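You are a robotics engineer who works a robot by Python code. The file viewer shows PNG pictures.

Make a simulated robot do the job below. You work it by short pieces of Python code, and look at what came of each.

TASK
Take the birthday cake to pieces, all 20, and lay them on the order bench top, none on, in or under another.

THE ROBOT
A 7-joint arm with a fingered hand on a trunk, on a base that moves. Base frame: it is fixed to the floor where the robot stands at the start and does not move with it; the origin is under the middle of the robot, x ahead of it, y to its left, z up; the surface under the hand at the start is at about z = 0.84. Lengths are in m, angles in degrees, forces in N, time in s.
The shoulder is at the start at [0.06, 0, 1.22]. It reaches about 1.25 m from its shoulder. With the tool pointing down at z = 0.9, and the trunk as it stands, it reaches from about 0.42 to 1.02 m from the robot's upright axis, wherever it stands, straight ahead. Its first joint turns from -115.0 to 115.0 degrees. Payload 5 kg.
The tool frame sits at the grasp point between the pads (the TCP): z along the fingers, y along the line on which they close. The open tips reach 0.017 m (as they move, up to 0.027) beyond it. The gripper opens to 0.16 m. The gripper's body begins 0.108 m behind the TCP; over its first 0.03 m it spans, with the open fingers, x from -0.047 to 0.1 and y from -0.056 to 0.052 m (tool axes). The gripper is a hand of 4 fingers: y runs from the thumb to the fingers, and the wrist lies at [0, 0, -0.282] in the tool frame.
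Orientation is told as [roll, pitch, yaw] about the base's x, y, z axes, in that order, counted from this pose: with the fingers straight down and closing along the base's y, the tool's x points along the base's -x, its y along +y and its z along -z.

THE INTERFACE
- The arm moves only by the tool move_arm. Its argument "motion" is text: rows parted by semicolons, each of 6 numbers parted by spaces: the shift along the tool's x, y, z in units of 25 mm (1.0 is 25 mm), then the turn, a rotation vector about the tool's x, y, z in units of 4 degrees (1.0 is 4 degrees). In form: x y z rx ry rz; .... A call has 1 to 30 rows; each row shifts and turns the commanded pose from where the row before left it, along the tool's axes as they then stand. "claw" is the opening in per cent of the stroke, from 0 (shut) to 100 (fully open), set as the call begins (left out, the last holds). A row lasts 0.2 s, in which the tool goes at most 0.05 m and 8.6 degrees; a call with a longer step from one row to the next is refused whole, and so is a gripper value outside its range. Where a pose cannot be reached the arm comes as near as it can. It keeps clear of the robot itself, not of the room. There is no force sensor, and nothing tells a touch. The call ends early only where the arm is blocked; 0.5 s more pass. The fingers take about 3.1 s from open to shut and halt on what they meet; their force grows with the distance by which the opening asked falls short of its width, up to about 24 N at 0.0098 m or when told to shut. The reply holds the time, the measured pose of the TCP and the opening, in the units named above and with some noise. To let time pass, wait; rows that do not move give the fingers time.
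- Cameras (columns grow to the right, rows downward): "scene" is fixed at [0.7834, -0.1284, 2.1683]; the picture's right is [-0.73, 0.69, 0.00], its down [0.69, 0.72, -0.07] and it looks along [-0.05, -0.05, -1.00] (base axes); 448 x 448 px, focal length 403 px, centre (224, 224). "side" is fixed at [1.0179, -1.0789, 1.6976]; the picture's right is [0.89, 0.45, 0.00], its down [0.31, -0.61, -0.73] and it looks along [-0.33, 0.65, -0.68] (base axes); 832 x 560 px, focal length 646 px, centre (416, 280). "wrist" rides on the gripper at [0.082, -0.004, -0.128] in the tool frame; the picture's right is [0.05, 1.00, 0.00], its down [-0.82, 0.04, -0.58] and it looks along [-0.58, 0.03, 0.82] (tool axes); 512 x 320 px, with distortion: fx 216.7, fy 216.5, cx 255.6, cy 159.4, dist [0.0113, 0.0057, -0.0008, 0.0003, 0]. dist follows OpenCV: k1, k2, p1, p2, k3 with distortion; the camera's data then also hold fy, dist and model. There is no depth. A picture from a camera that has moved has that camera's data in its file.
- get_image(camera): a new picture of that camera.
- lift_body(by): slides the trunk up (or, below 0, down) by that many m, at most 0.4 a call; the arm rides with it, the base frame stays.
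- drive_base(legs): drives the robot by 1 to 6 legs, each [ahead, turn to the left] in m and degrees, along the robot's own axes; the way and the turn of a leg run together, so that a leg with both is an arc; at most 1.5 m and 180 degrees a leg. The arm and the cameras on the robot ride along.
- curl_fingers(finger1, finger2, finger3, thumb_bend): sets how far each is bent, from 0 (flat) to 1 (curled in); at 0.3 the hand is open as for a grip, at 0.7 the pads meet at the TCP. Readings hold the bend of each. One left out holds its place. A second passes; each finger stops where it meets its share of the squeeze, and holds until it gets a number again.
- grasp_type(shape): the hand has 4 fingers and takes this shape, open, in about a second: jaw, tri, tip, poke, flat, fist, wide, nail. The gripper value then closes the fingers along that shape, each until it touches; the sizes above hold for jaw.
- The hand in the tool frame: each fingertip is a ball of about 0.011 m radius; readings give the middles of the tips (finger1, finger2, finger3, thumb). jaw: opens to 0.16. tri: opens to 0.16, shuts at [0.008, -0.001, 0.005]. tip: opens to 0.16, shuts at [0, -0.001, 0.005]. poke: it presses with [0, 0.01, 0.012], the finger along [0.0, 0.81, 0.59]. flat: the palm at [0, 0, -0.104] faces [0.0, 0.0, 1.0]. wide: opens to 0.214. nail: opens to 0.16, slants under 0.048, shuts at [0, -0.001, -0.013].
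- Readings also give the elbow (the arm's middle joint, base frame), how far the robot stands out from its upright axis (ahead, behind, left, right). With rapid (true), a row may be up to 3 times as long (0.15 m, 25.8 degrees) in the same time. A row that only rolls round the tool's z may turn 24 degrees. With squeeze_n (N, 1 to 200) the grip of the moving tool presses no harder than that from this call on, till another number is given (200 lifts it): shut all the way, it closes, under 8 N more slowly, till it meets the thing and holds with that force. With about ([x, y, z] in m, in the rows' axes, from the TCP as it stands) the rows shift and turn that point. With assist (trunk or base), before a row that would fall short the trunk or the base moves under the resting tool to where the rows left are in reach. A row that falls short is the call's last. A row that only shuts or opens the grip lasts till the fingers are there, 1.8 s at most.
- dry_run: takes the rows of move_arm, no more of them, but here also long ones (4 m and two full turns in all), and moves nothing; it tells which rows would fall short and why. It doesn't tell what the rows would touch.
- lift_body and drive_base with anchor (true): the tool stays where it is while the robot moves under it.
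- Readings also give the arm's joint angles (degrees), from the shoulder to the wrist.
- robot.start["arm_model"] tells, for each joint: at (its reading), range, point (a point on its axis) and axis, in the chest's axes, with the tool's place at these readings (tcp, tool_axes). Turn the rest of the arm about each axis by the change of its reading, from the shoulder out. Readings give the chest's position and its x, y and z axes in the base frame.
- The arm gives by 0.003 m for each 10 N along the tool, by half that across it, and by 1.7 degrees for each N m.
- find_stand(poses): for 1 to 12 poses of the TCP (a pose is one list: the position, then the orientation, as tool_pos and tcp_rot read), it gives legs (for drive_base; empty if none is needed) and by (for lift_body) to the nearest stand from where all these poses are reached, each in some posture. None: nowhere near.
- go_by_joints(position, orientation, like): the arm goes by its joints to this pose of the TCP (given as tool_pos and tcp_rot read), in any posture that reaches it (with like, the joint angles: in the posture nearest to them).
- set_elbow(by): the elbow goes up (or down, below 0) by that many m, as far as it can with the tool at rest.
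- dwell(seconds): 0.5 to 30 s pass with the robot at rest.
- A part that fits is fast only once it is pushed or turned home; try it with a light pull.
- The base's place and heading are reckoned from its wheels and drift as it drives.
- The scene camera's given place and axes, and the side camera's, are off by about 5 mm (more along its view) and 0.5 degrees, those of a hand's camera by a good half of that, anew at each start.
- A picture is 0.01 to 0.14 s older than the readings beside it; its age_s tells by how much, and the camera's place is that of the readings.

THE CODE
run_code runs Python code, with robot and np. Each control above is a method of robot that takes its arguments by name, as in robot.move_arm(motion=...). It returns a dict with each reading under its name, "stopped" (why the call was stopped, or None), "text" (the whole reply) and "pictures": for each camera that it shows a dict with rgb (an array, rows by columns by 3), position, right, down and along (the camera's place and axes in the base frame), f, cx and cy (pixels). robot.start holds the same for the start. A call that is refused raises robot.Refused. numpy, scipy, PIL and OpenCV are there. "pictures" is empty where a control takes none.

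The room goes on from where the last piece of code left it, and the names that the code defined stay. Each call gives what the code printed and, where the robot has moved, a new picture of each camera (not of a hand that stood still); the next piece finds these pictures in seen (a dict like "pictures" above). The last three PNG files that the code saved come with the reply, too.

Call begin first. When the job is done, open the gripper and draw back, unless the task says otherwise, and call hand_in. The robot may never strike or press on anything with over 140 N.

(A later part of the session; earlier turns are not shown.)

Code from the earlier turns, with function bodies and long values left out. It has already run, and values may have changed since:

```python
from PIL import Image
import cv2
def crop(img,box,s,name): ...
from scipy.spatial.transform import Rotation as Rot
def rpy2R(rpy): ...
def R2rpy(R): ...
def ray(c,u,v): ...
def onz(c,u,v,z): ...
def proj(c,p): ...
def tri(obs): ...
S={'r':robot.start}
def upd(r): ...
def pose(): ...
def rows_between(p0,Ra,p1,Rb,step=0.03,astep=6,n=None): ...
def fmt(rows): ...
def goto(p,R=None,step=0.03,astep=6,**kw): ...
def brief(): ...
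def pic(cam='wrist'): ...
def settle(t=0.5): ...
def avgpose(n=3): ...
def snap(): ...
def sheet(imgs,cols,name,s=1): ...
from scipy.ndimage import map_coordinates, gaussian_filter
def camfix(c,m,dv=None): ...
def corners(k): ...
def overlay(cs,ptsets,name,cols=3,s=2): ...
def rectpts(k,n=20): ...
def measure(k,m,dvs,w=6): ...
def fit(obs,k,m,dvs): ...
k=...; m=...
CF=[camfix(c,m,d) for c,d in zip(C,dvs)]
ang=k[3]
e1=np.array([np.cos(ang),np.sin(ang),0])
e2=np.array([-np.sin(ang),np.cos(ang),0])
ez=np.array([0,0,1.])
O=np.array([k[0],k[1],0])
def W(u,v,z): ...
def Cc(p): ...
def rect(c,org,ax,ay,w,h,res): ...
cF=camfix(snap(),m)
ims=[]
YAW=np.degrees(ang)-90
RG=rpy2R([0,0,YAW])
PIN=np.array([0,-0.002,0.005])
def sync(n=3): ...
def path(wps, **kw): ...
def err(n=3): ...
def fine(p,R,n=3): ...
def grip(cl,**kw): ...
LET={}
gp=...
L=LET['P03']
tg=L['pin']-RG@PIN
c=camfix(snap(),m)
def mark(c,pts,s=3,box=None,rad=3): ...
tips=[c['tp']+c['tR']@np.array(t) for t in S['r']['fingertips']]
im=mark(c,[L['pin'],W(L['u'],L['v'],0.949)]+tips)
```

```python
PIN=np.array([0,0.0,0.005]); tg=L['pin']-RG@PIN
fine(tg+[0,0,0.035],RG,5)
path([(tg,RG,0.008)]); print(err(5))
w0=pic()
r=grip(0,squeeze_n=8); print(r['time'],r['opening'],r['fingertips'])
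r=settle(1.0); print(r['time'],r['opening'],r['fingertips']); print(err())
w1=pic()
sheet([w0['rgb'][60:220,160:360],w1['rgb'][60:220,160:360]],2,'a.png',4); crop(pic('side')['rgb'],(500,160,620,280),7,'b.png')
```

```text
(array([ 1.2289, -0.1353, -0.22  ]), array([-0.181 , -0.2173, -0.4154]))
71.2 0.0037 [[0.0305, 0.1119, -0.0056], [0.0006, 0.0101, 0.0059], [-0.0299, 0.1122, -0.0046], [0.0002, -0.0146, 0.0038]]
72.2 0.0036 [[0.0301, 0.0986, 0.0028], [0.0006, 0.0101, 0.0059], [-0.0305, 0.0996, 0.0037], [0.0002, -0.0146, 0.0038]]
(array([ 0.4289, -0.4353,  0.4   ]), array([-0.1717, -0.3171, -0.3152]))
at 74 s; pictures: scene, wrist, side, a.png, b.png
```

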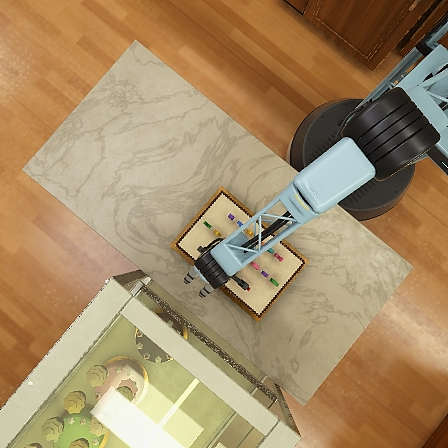

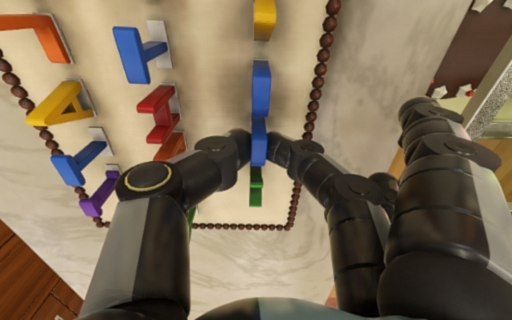

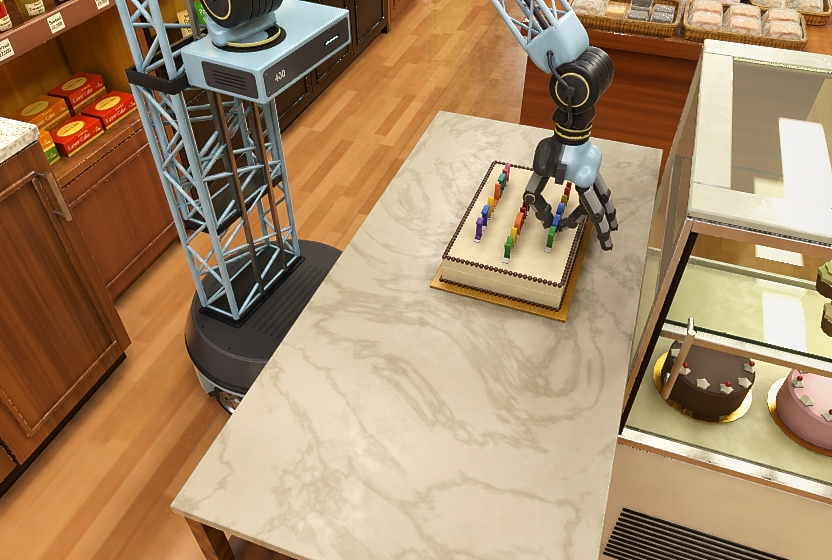

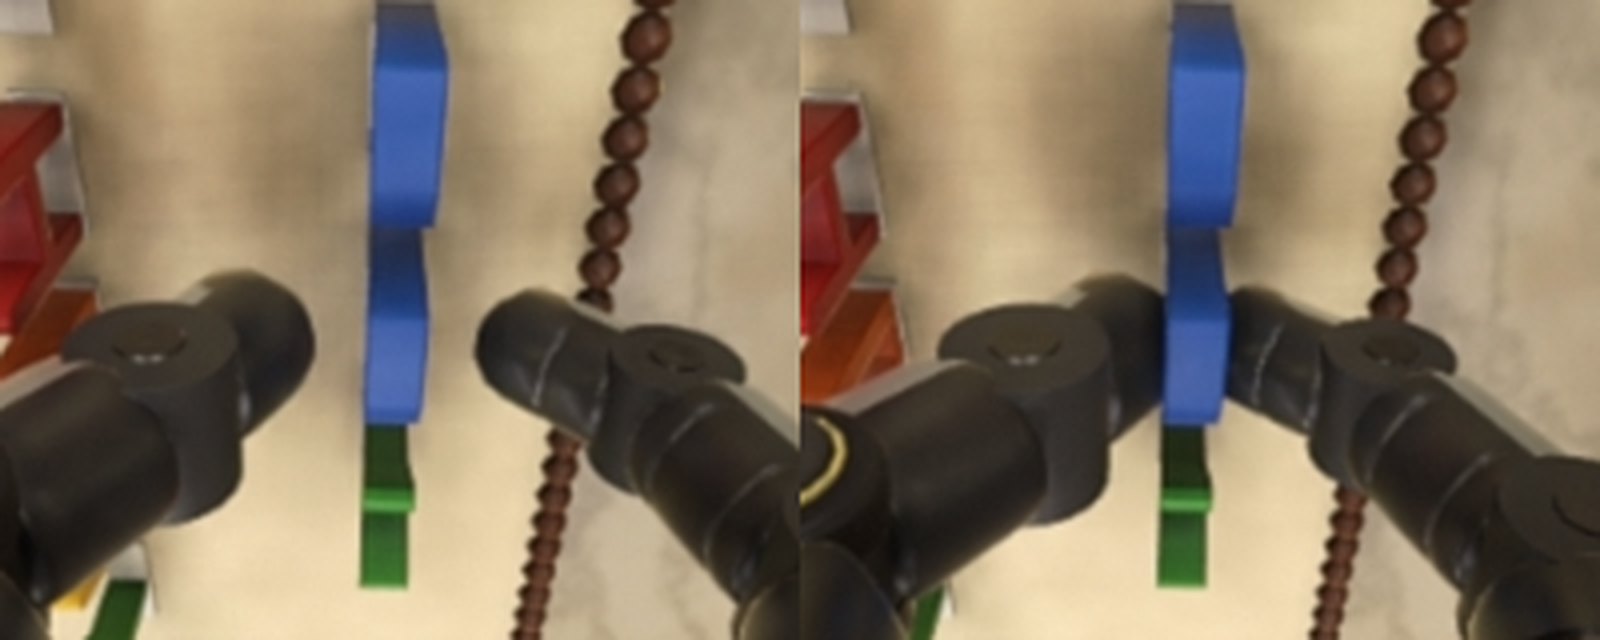

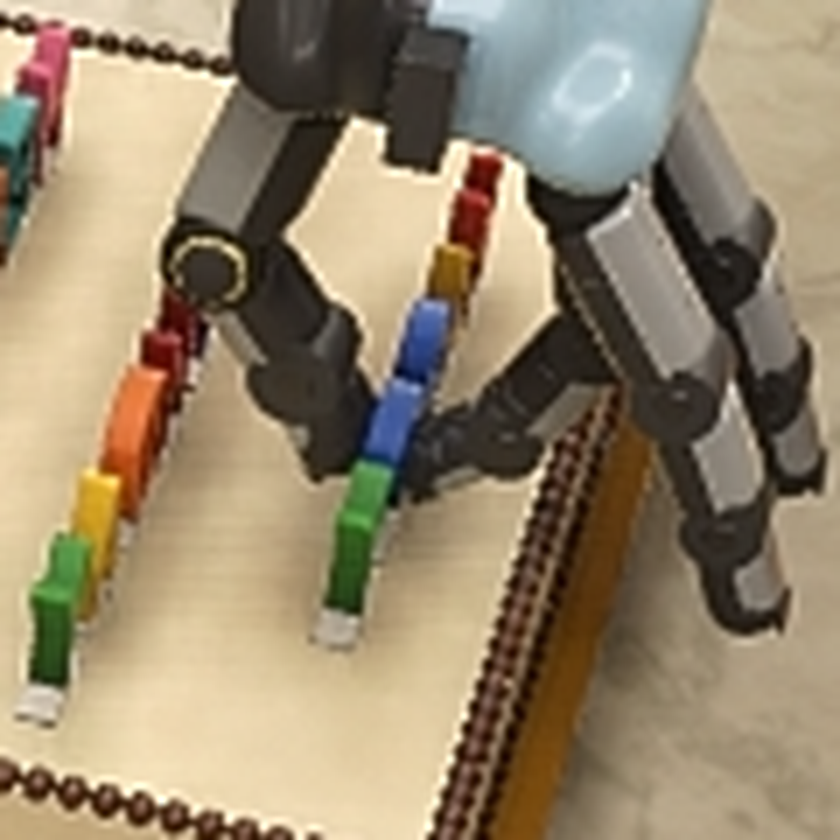

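```python
print(S['r']['fingertips'],S['r']['bend'])
r=path([(tg+[0,0,0.012],RG,0.003)]); print(r['opening'],r['fingertips'],r['tool_pos']); w0=pic()
r=path([(tg+[0,0,0.035],RG,0.005)]); print(r['opening'],r['fingertips'],r['tool_pos']); w1=pic()
sheet([w0['rgb'][40:200,160:360],w1['rgb'][40:200,160:360]],2,'a.png',4); crop(pic('side')['rgb'],(500,150,620,270),7,'b.png')
```

```text
[[0.0301, 0.0986, 0.0028], [0.0006, 0.0101, 0.0059], [-0.0305, 0.0996, 0.0037], [0.0002, -0.0146, 0.0038]] [0.23, 0.7, 0.23, 0.68]
0.0033 [[0.0301, 0.0986, 0.0028], [0.0006, 0.0101, 0.0059], [-0.0305, 0.0996, 0.0037], [0.0002, -0.0146, 0.0038]] [0.8134, -0.1045, 0.9546]
0.0029 [[0.0301, 0.0986, 0.0028], [-0.0003, 0.0095, 0.0064], [-0.0305, 0.0996, 0.0037], [0.0002, -0.0146, 0.0038]] [0.8166, -0.1051, 0.9783]
at 76 s; pictures: scene, wrist, side, a.png, b.png
```

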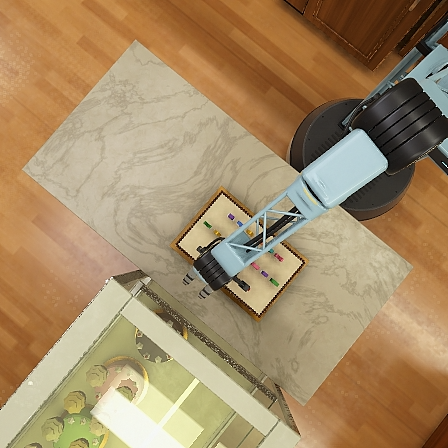

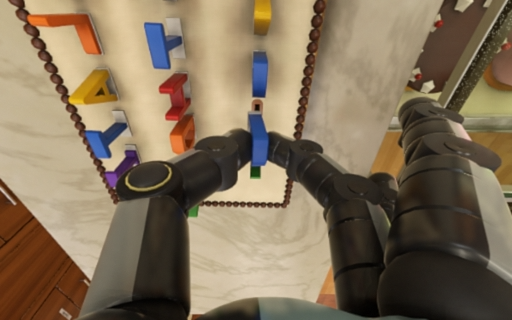

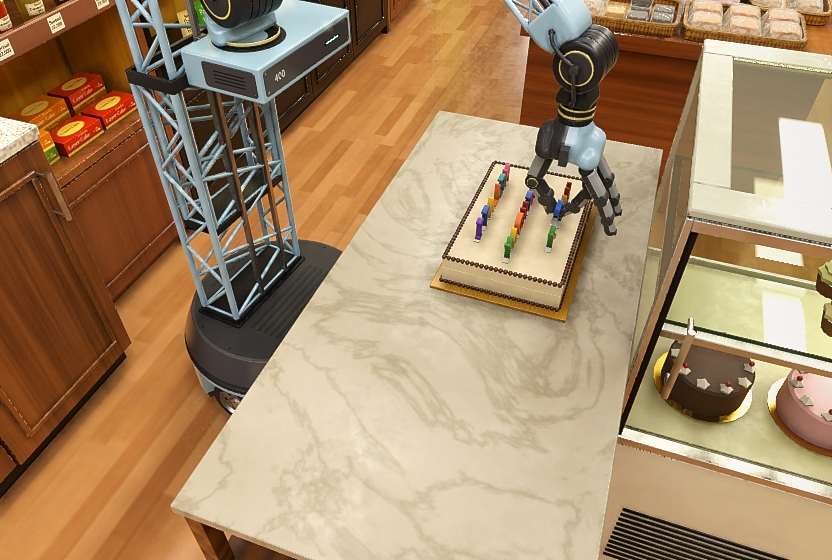

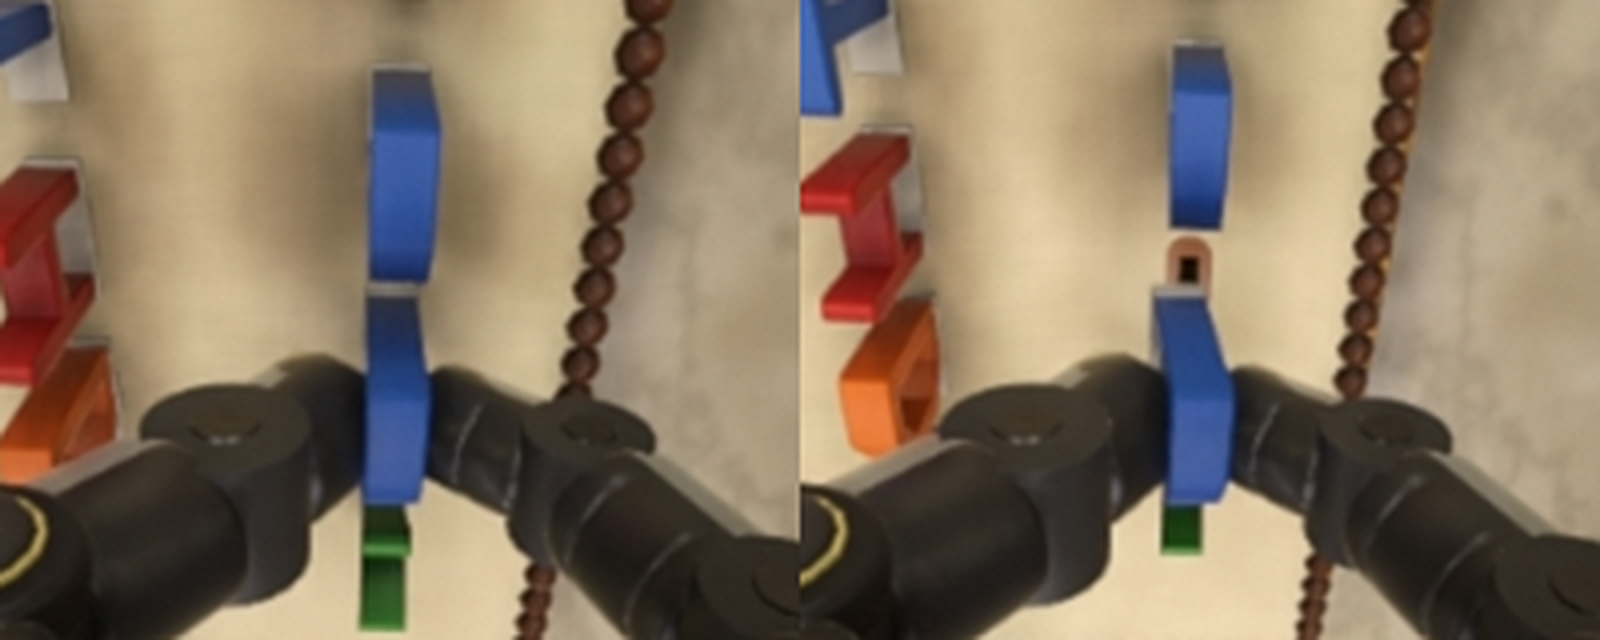

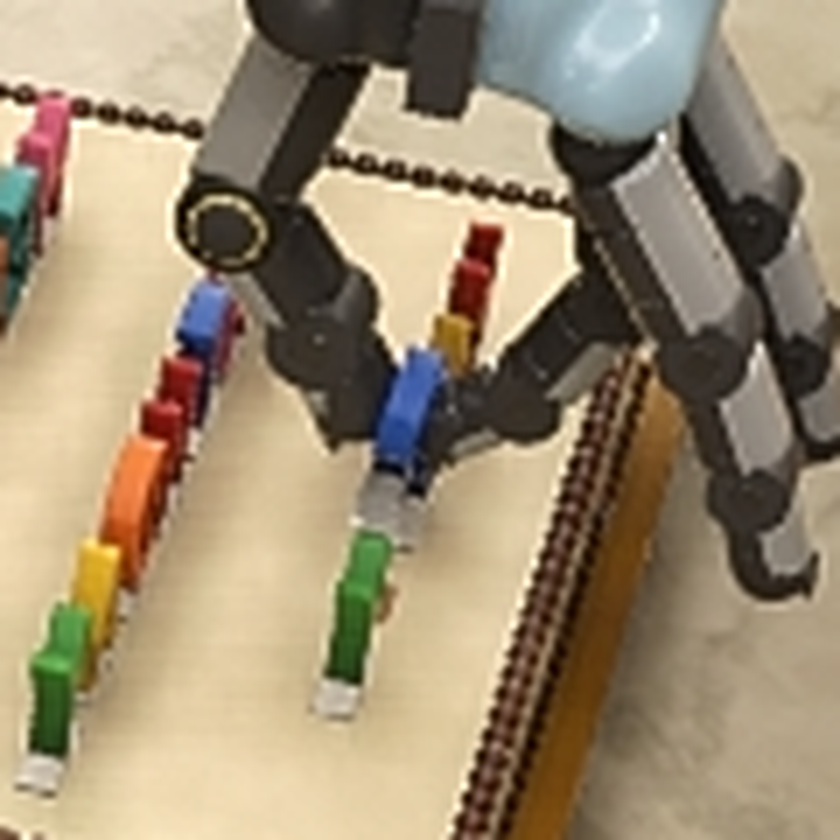

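```python
r=path([(tg+[0,0,0.10],RG,0.015),([0.74,-0.30,1.04],RG,0.025),([0.74,-0.55,1.02],RG,0.025)]); brief(); print(r['fingertips'])
cw=camfix(snap(),m); s=pic('side'); q=proj(s,cw['tp']); print(q)
crop(s['rgb'],(int(q[0])-80,int(q[1])-100,int(q[0])+100,int(q[1])+70),6,'b.png')
# bench height by matching marble between calibrated views
def hp(im): g=im.astype(float).mean(2); return gaussian_filter(g,1.0)-gaussian_filter(g,8)
for (i,j,org,w,h) in [(2,3,(0.68,-0.32),130,100),(0,3,(0.68,-0.32),130,100),(0,2,(0.68,-0.32),130,100),(5,4,(0.50,-0.02),80,120)]:
    out=[]
    zs=np.arange(0.825,0.856,0.001)
    for z in zs:
        a=hp(rect(CF[i],np.array([*org,z]),np.array([1.,0,0]),np.array([0,-1.,0]),w,h,0.001));b=hp(rect(CF[j],np.array([*org,z]),np.array([1.,0,0]),np.array([0,-1.,0]),w,h,0.001))
        out.append(np.corrcoef(a.ravel(),b.ravel())[0,1])
    print(i,j,zs[np.argmax(out)],max(out))
```

```text
t 81.9 pos [0.7398, -0.5496, 1.0205] rot [0.2, -0.2, -84.8] open 0.003 q [40.7, 56.1, 3.6, 59.6, -3.2, 64.1, -42.5] chest [0.0004, 0.0003, 1.2208]
[[0.0301, 0.0986, 0.0028], [-0.0003, 0.0095, 0.0064], [-0.0305, 0.0996, 0.0037], [0.0002, -0.0146, 0.0038]]
[409.0603 342.2468]
2 3 0.841 0.3306504557401372
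0 3 0.846 0.908514010368243
0 2 0.85 0.3006410018580423
5 4 0.833 0.5777760069938375
at 83 s; pictures: scene, wrist, side, b.png
```

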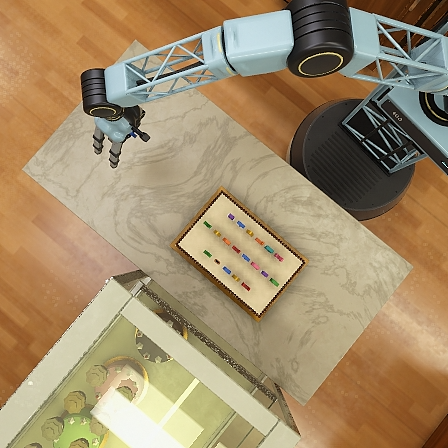

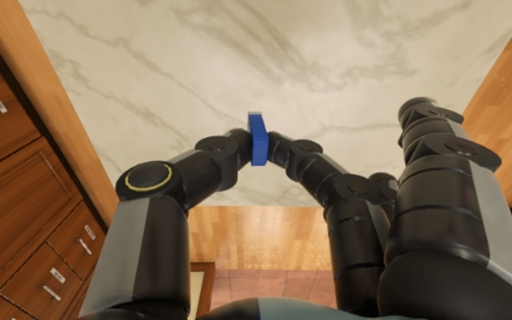

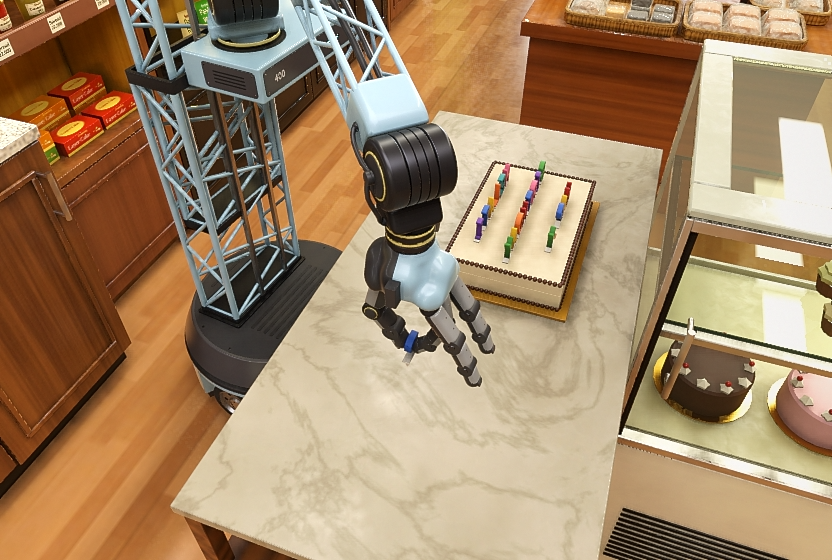

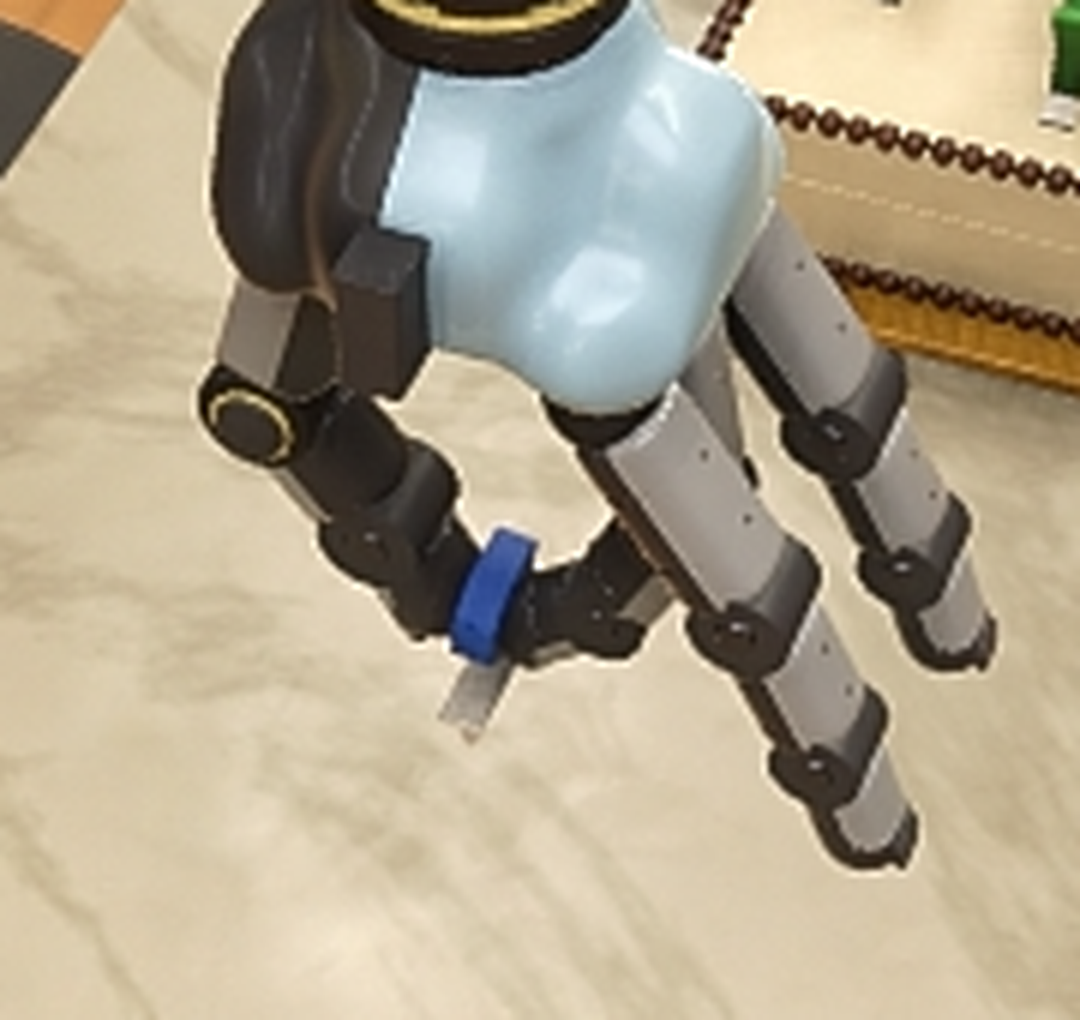

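```python
def tool_on_x(c,u,v,x):
    o,d=ray(c,u,v); o=c['tR'].T@(o-c['tp']); d=c['tR'].T@d
    return o+d*(x-o[0])/d[0]
for nm,(u,v),x in [('knuckle',(148,175),0.017),('kn-left',(116,187),0.014),('kn-right',(172,175),0.014),('distal',(214,143),0.013),('distal-left',(195,147),0.013),('plate',(254.5,112),0.013)]:
    print(nm,tool_on_x(cw,u,v,x))
def Rlay(th,dirdeg=None):
    a=ang if dirdeg is None else np.radians(dirdeg); f=np.array([np.cos(a),np.sin(a),0]); l=np.array([-np.sin(a),np.cos(a),0]); t=np.radians(th)
    return np.c_[l,f*np.cos(t)+ez*np.sin(t),f*np.sin(t)-ez*np.cos(t)]
T=[cw]
path([([0.66,-0.55,0.96],RG,0.02)]); T.append(camfix(snap(),m))
path([([0.74,-0.60,0.96],Rlay(20),0.02,4)]); T.append(camfix(snap(),m))
path([([0.80,-0.62,0.95],Rlay(40),0.02,4)]); T.append(camfix(snap(),m)); brief()
for (i,j) in [(0,1),(0,2),(1,2),(1,3),(0,3)]:
    out=[]; zs=np.arange(0.825,0.856,0.001)
    for z in zs:
        A=[hp(rect(T[a],np.array([0.66,-0.48,z]),np.array([1.,0,0]),np.array([0,-1.,0]),130,70,0.001)) for a in (i,j)]
        out.append(np.corrcoef(A[0].ravel(),A[1].ravel())[0,1])
    print(i,j,zs[np.argmax(out)],max(out))
sheet([rect(t,np.array([0.6,-0.42,0.84]),np.array([1.,0,0]),np.array([0,-1.,0]),300,250,0.001) for t in T],4,'a.png')
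s=pic('side'); q=proj(s,T[-1]['tp']); print(q)
crop(s['rgb'],(int(q[0])-80,int(q[1])-80,int(q[0])+80,int(q[1])+60),7,'b.png')
```

```text
knuckle [ 0.017  -0.0503 -0.052 ]
kn-left [ 0.014  -0.0625 -0.0572]
kn-right [ 0.014  -0.0416 -0.0479]
distal [ 0.013  -0.027  -0.0157]
distal-left [ 0.013  -0.0371 -0.021 ]
plate [ 0.013  -0.0031  0.0333]
t 92.3 pos [0.7996, -0.6213, 0.9518] rot [40.0, -0.2, -84.7] open 0.003 q [65.1, 65.6, 31.9, 67.1, 11.1, 30.1, -70.1] chest [0.0005, -0.0001, 1.2212]
0 1 0.846 0.7358786485871247
0 2 0.84 0.083301928000102
1 2 0.832 0.0210431285460216
1 3 0.856 0.13980223385296114
0 3 0.856 0.09474032490078395
[424.5154 425.4099]
at 92 s; pictures: scene, wrist, side, a.png, b.png
```

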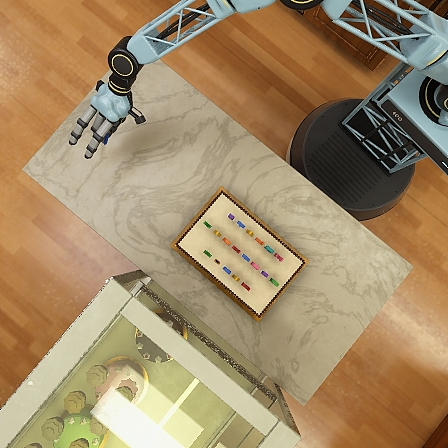

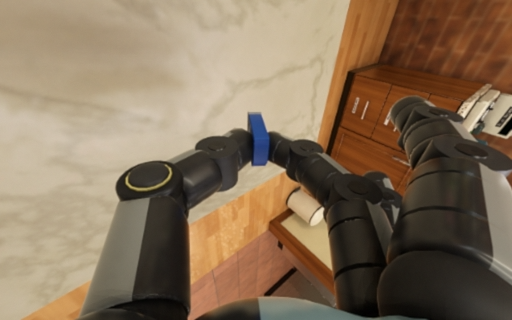

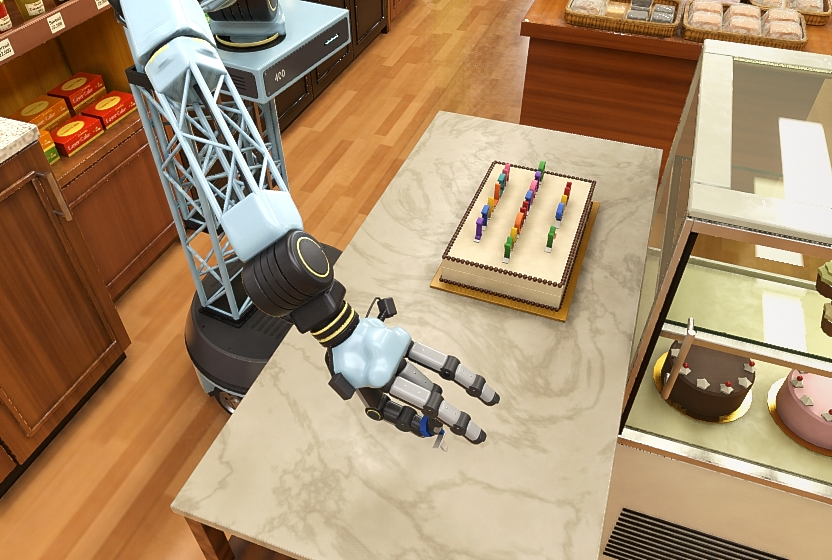

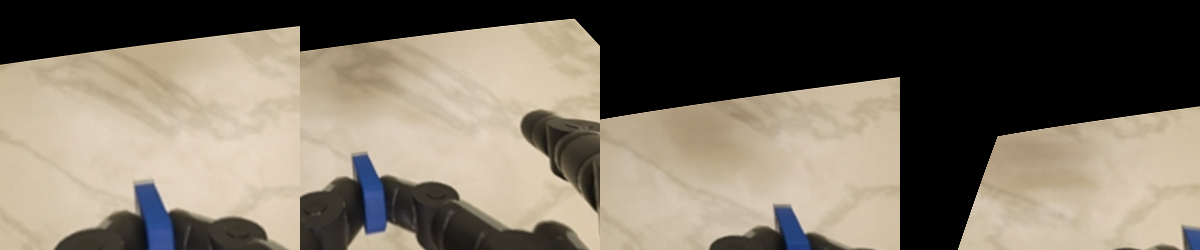

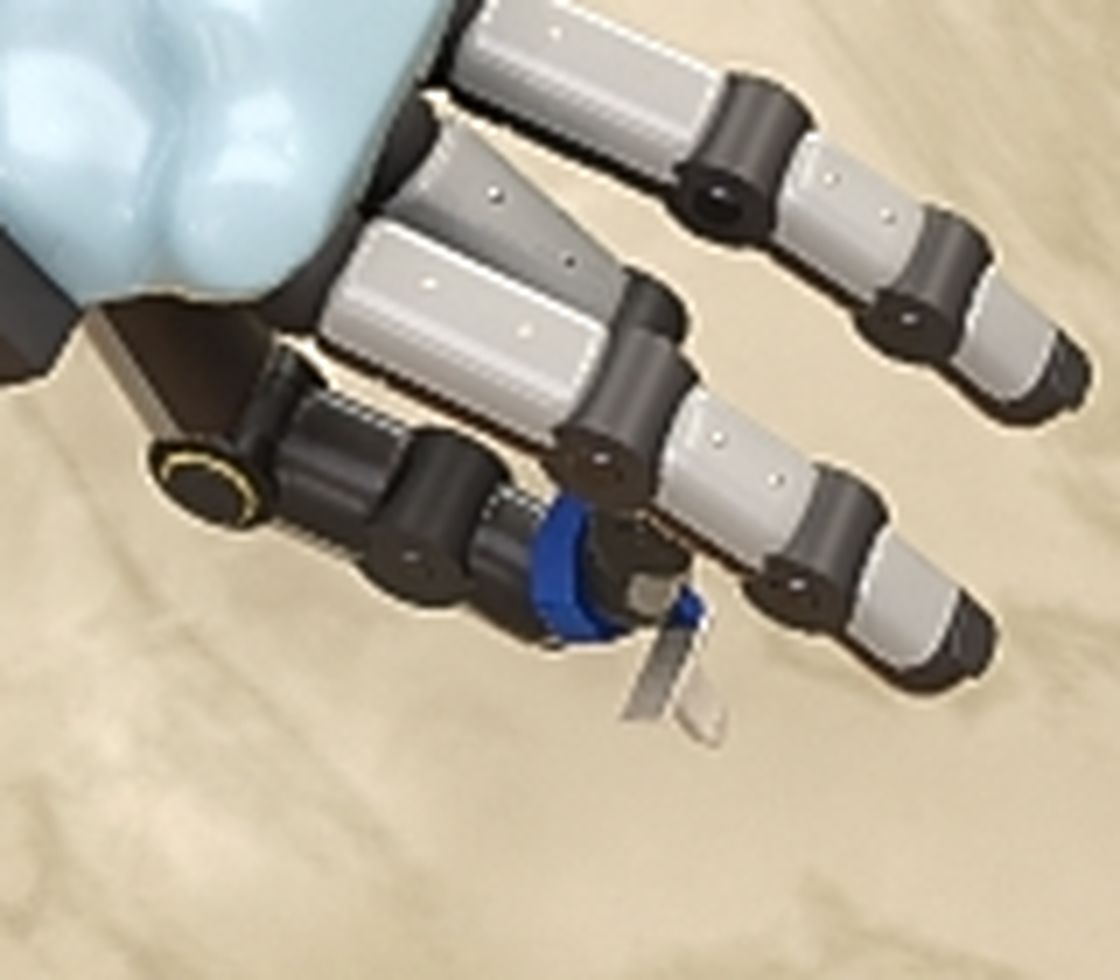

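```python
def hpm(im):
    g=im.astype(float).mean(2); ok=(im.min(2)>95)&((im[...,0].astype(int)-im[...,2])<75)
    ok=cv2.erode(ok.astype(np.uint8),np.ones((9,9)))>0
    w=ok.astype(float); lg=np.log(g+1)
    return (gaussian_filter(lg*w,1.0)/(gaussian_filter(w,1.0)+1e-6)-gaussian_filter(lg*w,4)/(gaussian_filter(w,4)+1e-6)),ok
def zmatch(a,b,org,w,h):
    out=[]; zs=np.arange(0.828,0.856,0.001)
    for z in zs:
        (A,ma),(B,mb)=[hpm(rect(c,np.array([*org,z]),np.array([1.,0,0]),np.array([0,-1.,0]),w,h,0.001)) for c in (a,b)]
        mm=ma&mb; out.append(np.corrcoef(A[mm],B[mm])[0,1] if mm.sum()>500 else -1)
    return round(zs[np.argmax(out)],3),round(max(out),2)
for (i,j) in [(0,1),(0,2),(1,2),(1,3),(0,3),(2,3)]: print(i,j,zmatch(T[i],T[j],(0.6,-0.42),300,250))
for i in (0,2,3):
    for j in (0,1): print('C',i,'T',j,zmatch(CF[i],T[j],(0.6,-0.42),300,250))
for (i,j) in [(0,2),(0,3),(2,3),(3,4),(0,4)]: print('C',i,j,zmatch(CF[i],CF[j],(0.6,-0.32),300,200))
for (i,j) in [(8,5),(8,4)]: print('C',i,j,zmatch(CF[i],CF[j],(0.45,0.1),140,350))
print(zmatch(cF,CF[8],(0.45,0.1),140,350))
```

```text
0 1 (np.float64(0.844), np.float64(0.68))
0 2 (np.float64(0.841), np.float64(0.68))
1 2 (np.float64(0.834), np.float64(0.77))
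1 3 (np.float64(0.838), np.float64(0.4))
0 3 (np.float64(0.846), np.float64(0.63))
2 3 (np.float64(0.839), np.float64(0.77))
C 0 T 0 (np.float64(0.839), np.float64(0.46))
C 0 T 1 (np.float64(0.84), np.float64(0.45))
C 2 T 0 (np.float64(0.839), np.float64(0.44))
C 2 T 1 (np.float64(0.84), np.float64(0.44))
C 3 T 0 (np.float64(0.839), np.float64(0.49))
C 3 T 1 (np.float64(0.84), np.float64(0.47))
C 0 2 (np.float64(0.842), np.float64(0.87))
C 0 3 (np.float64(0.842), np.float64(0.9))
C 2 3 (np.float64(0.839), np.float64(0.84))
C 3 4 (np.float64(0.837), np.float64(0.9))
C 0 4 (np.float64(0.835), np.float64(0.88))
C 8 5 (np.float64(0.84), np.float64(0.76))
C 8 4 (np.float64(0.84), np.float64(0.77))
(np.float64(0.841), np.float64(0.96))
at 92 s; pictures: none, as the robot has not moved
```

```python
ZT=0.840; TH=45
RL=Rlay(TH)
SPOTS=[(u,v) for u in (0.12,0.02,-0.08,-0.18) for v in (-0.56,-0.495,-0.43,-0.365,-0.30)]
def laypose(L,spot):
    peg=np.array([-gp[L['ch']][0],-0.003,0.005+gp[L['ch']][1]-0.887])
    p=W(spot[0],spot[1],ZT+0.002)-RL@peg
    p[2]=max(p[2],ZT+0.040)
    return p
pl=laypose(L,SPOTS[0]); print(pl)
path([(pl+[0,0,0.05],RL,0.02,4)]); fine(pl+[0,0,0.04],RL,4)
path([(pl,RL,0.008)]); print(err()); brief()
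w=pic(); s=pic('side'); q=proj(s,pl)
crop(s['rgb'],(int(q[0])-70,int(q[1])-70,int(q[0])+70,int(q[1])+50),7,'b.png'); crop(w['rgb'],(80,40,400,260),4,'a.png')
```

```text
[ 0.8798 -0.623   0.8841]
(array([-1.0358, -0.2915,  0.4271]), array([-0.0811, -0.2084, -0.2155]))
t 99.4 pos [0.8788, -0.6233, 0.8845] rot [45.2, -0.1, -84.8] open 0.003 q [60.0, 78.4, 34.9, 51.5, 11.3, 30.3, -73.1] chest [0.0005, -0.0001, 1.2212]
at 99 s; pictures: scene, wrist, side, b.png, a.png
```

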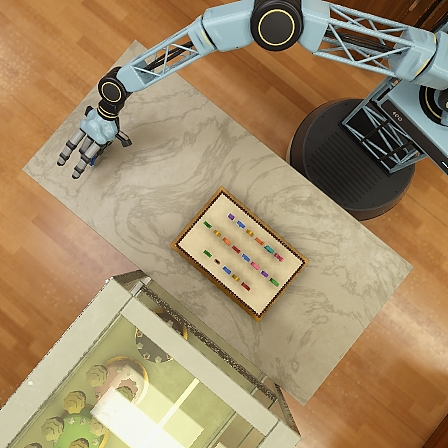

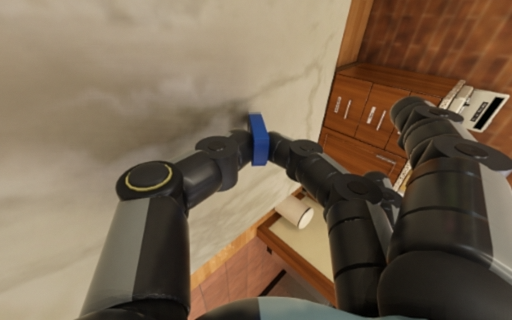

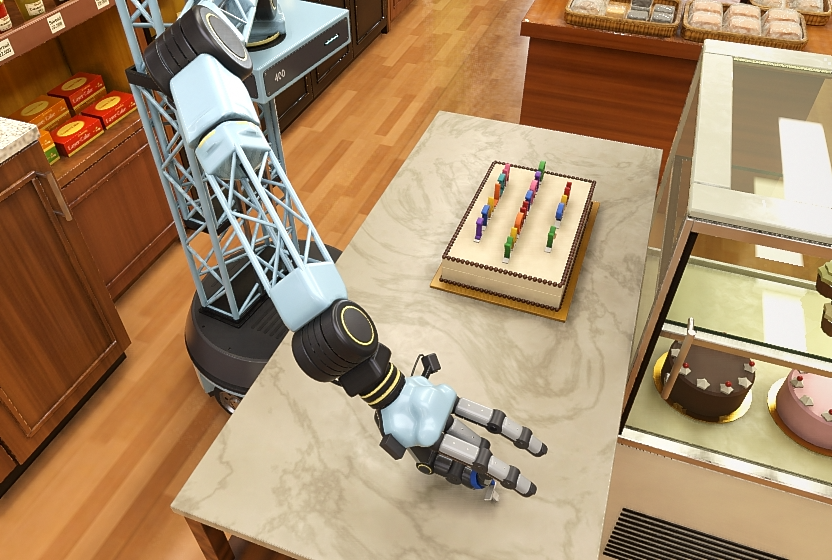

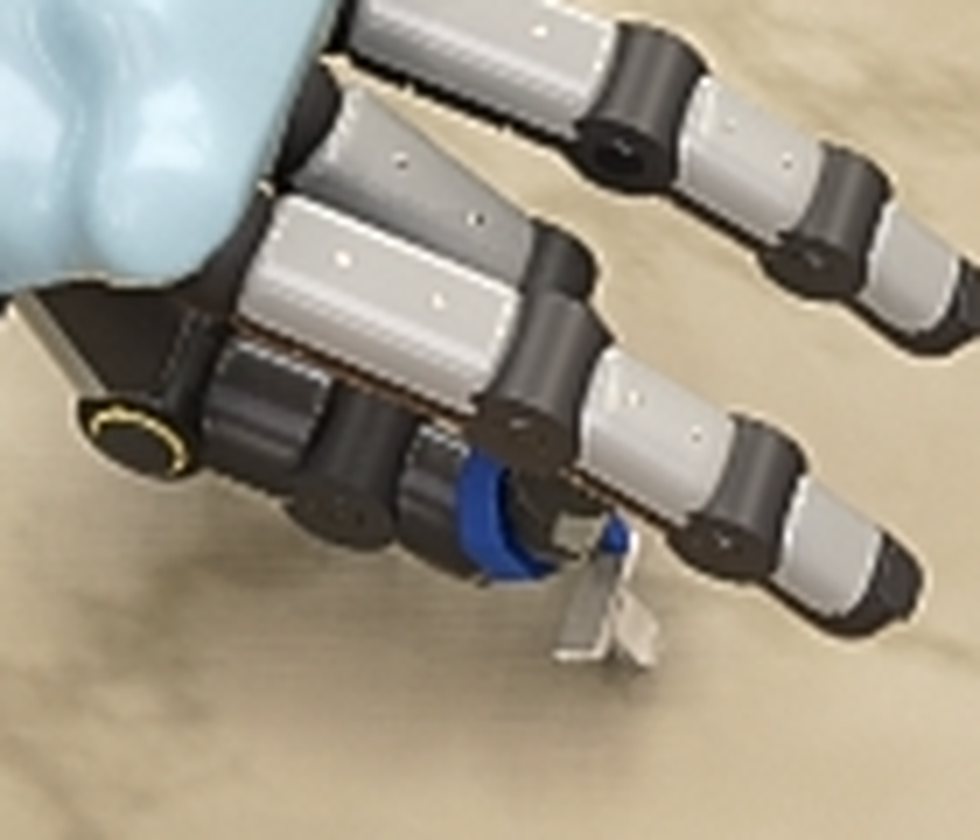

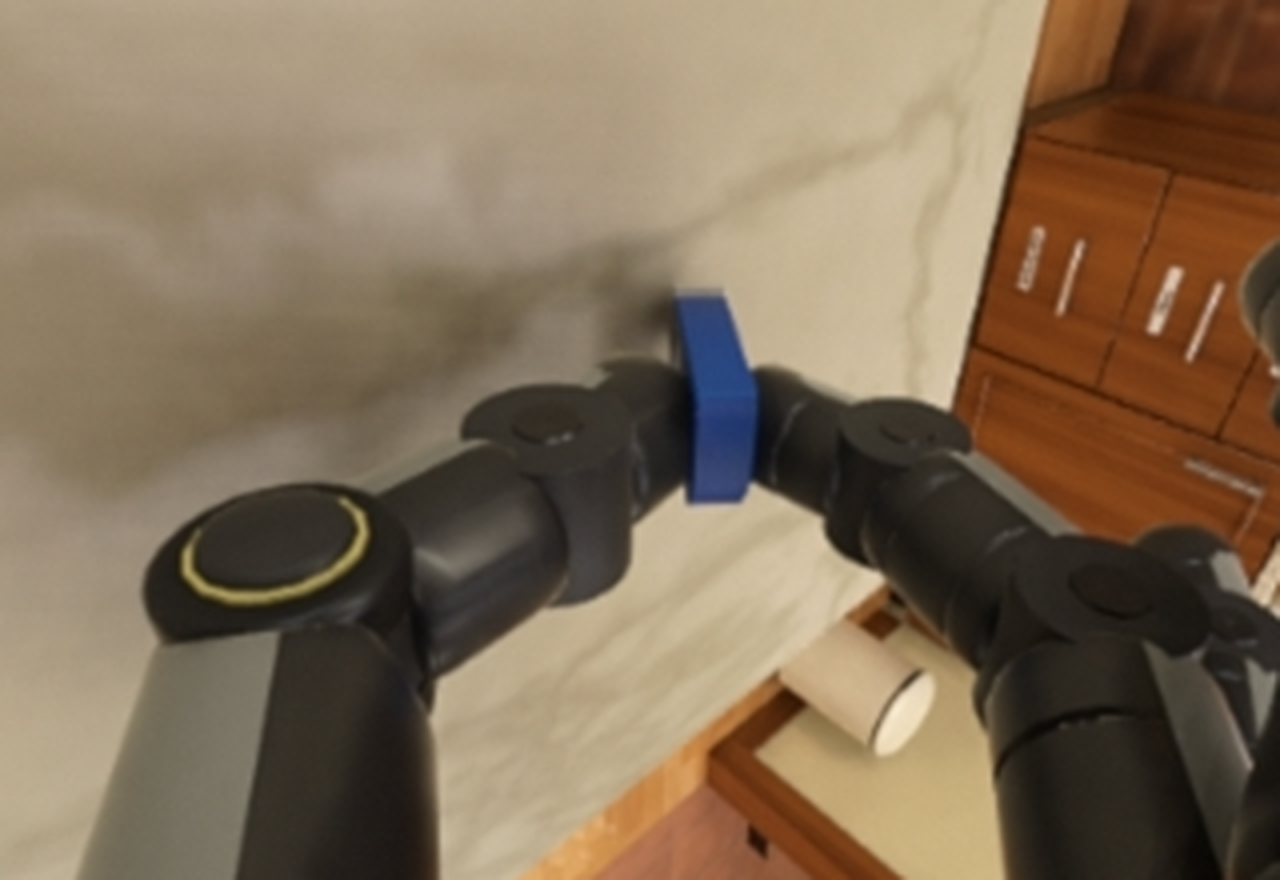

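```python
ws=[];ss=[]
def both():
    ws.append(pic()['rgb'][60:220,160:360]); s=pic('side'); ss.append(s['rgb'][int(q[1])-50:int(q[1])+30,int(q[0])-50:int(q[0])+50])
r=grip(13); print(r['opening'],r['fingertips']); both()
path([(pl-e1*0.015,RL,0.004)]); both()
path([(pl-e1*0.04,RL,0.005)]); both()
path([(pl-e1*0.045+ez*0.06,RL,0.015)]); both()
sheet(ws,2,'a.png',3); sheet(ss,2,'b.png',6); brief()
```

```text
0.0202 [[0.0295, 0.1229, -0.013], [0.0006, 0.0214, 0.0057], [-0.03, 0.1206, -0.0126], [0.0, -0.0231, 0.0038]]
t 105.5 pos [0.8355, -0.629, 0.9434] rot [45.2, -0.1, -84.8] open 0.0202 q [65.3, 70.8, 36.3, 61.8, 11.6, 29.1, -73.2] chest [0.0007, -0.0002, 1.2211]
at 105 s; pictures: scene, wrist, side, a.png, b.png
```

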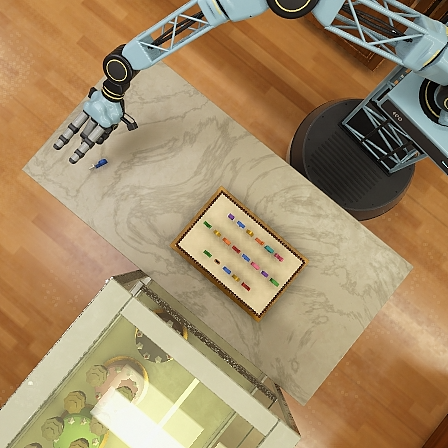

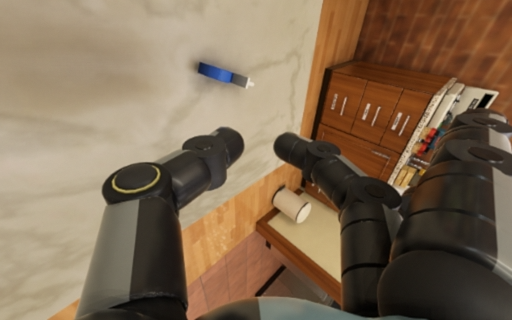

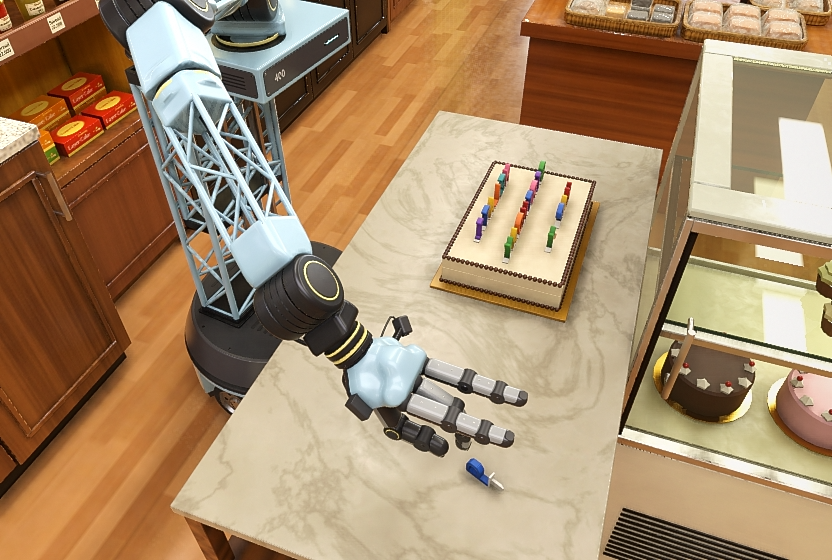

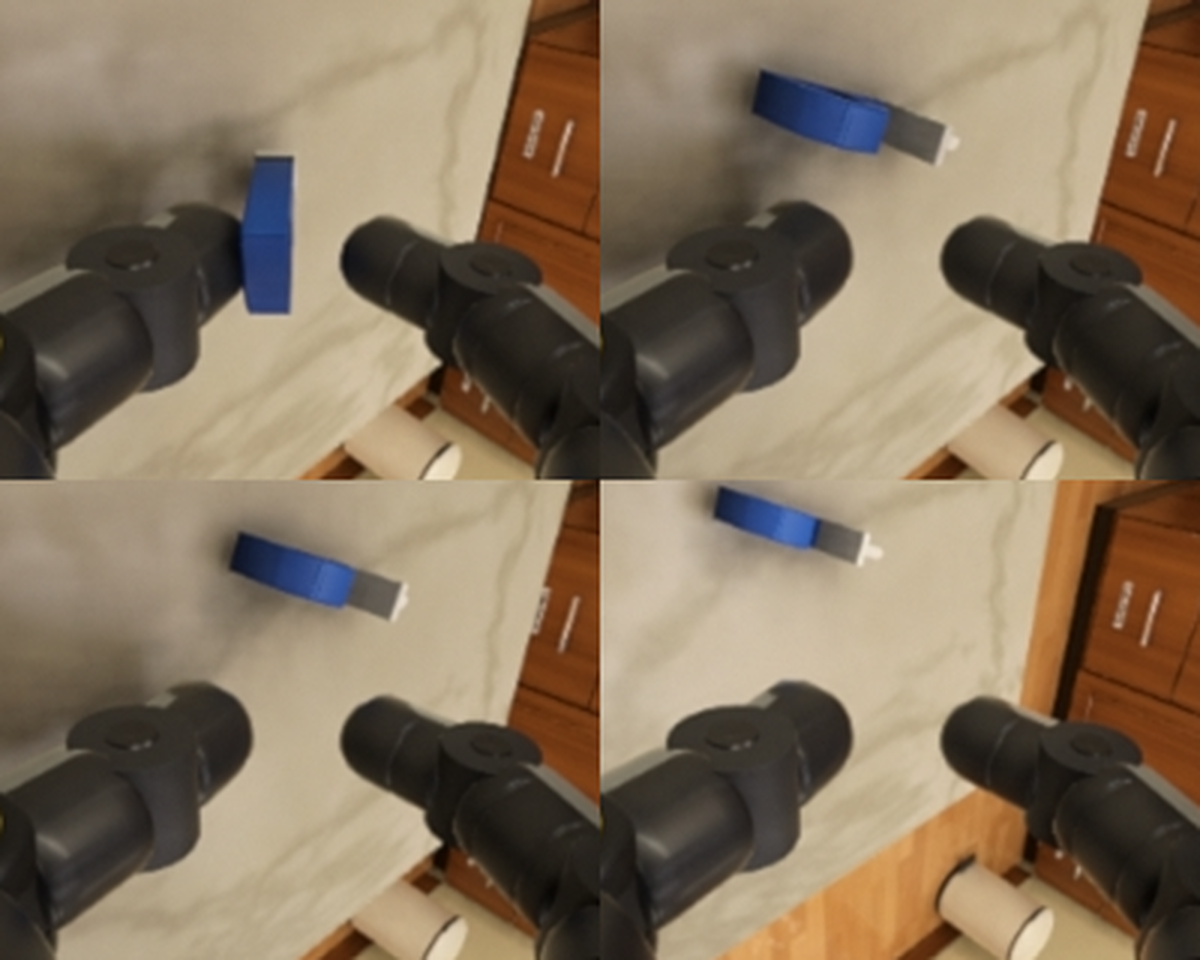

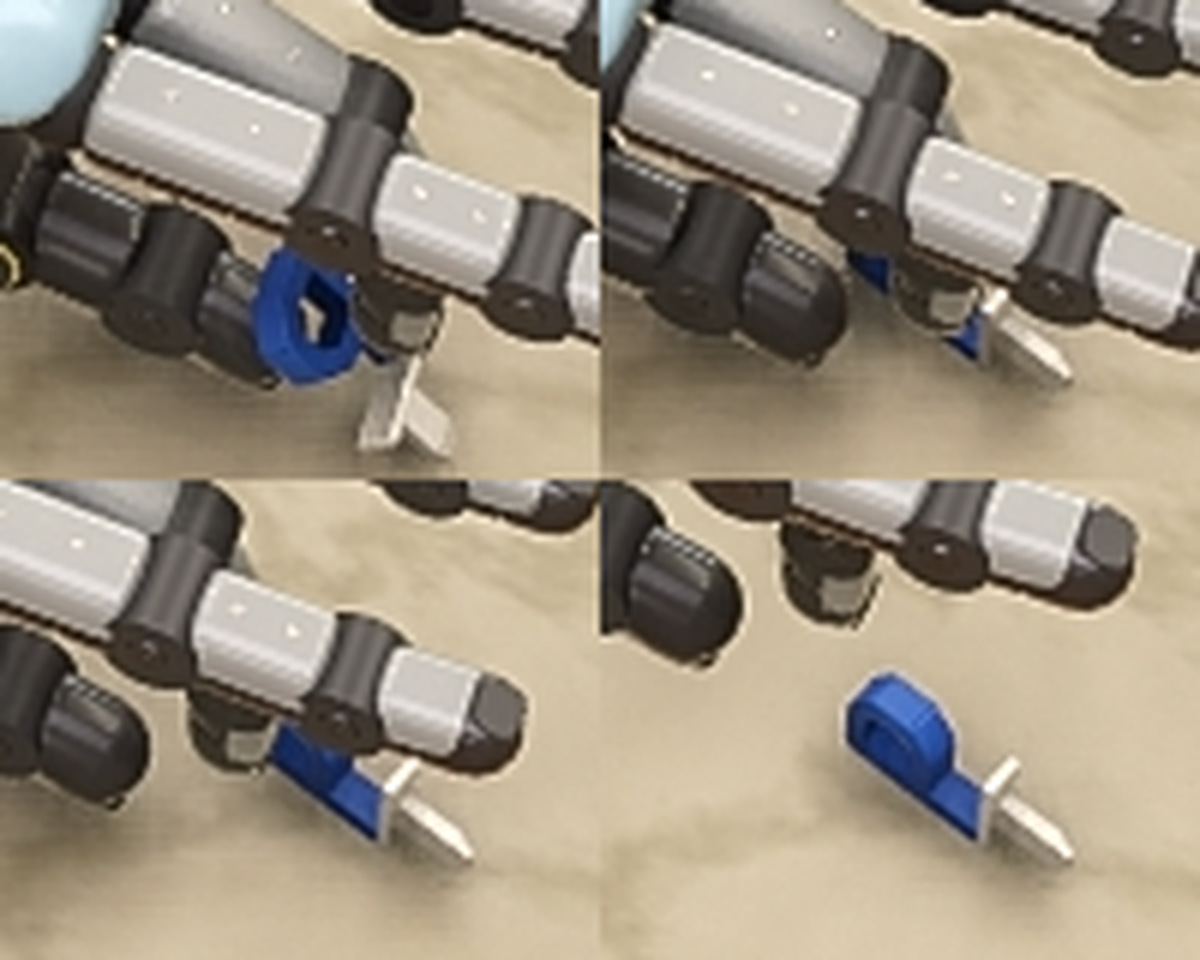

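```python
done={'P03':SPOTS[0]}
def wcrop(): return pic()['rgb'][50:210,160:360].copy()
def scrop(p):
    s=pic('side'); q=proj(s,np.array(p)); x=int(np.clip(q[0],50,782)); y=int(np.clip(q[1],45,525))
    return cv2.resize(s['rgb'][y-45:y+35,x-50:x+50],None,fx=2,fy=2,interpolation=cv2.INTER_CUBIC)
def pick(name,sq=8,cl=17,dz=0,dv=0):
    L=LET[name]; tg=L['pin']-RG@PIN+ez*dz+e2*dv; ims=[]
    p,R=S['cmd']; wps=[]
    if p[2]<1.0: wps.append((np.r_[p[:2],1.0],R,0.025))
    wps+=[(np.r_[tg[:2],1.02],RG,0.035,5),(tg+ez*0.035,RG,0.02)]
    path(wps,claw=cl); fine(tg+ez*0.03,RG,4)
    path([(tg,RG,0.008)]); e,ea=err(4)
    if np.abs(e).max()>4: raise RuntimeError('off at the letter %s'%e)
    if np.abs(e).max()>1.0:
        S['cmd']=(tg+e/1000,RG); path([(tg,RG)])
    ims.append(wcrop())
    grip(0,squeeze_n=sq); r=settle(0.8); o0=r['opening']; ims.append(wcrop())
    r=path([(tg+ez*0.024,RG,0.003),(tg+ez*0.04,RG,0.008)]); o1=r['opening']; ims.append(wcrop()); ims.append(scrop(tg+ez*0.03))
    print(name,'err',e.round(1),'opening',o0,o1,'t',r['time'])
    S['tg']=tg
    return ims,o1
def lay(name,spot,back=0.012):
    L=LET[name]; pl=laypose(L,spot); ims=[]; p,R=S['cmd']
    mid=W(min(Cc(p)[0],0.03),-0.22,1.04)
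    path([(np.r_[p[:2],1.04],R,0.02),(mid,Rlay(10),0.03,4),(pl+ez*0.10,RL,0.03,4),(pl+ez*0.035,RL,0.02)])
    fine(pl+ez*0.03,RL,3); r=path([(pl,RL,0.007)]); o=r['opening']; ims.append(wcrop())
    grip(13); ims.append(wcrop())
    path([(pl-e1*0.04,RL,back)]); ims.append(wcrop())
    path([(pl-e1*0.045+ez*0.08,RL,0.02)]); ims.append(scrop(W(spot[0]-0.03,spot[1],ZT)))
    done[name]=spot; print(name,'laid; opening before release',o,'t',S['r']['time'])
    return ims
ims,o=pick('Y04'); sheet(ims,4,'a.png',2)
```

```text
Y04 err [ 1.1 -0.5  0.2] opening 0.0073 0.0073 t 121.5
at 122 s; pictures: scene, wrist, side, a.png
```

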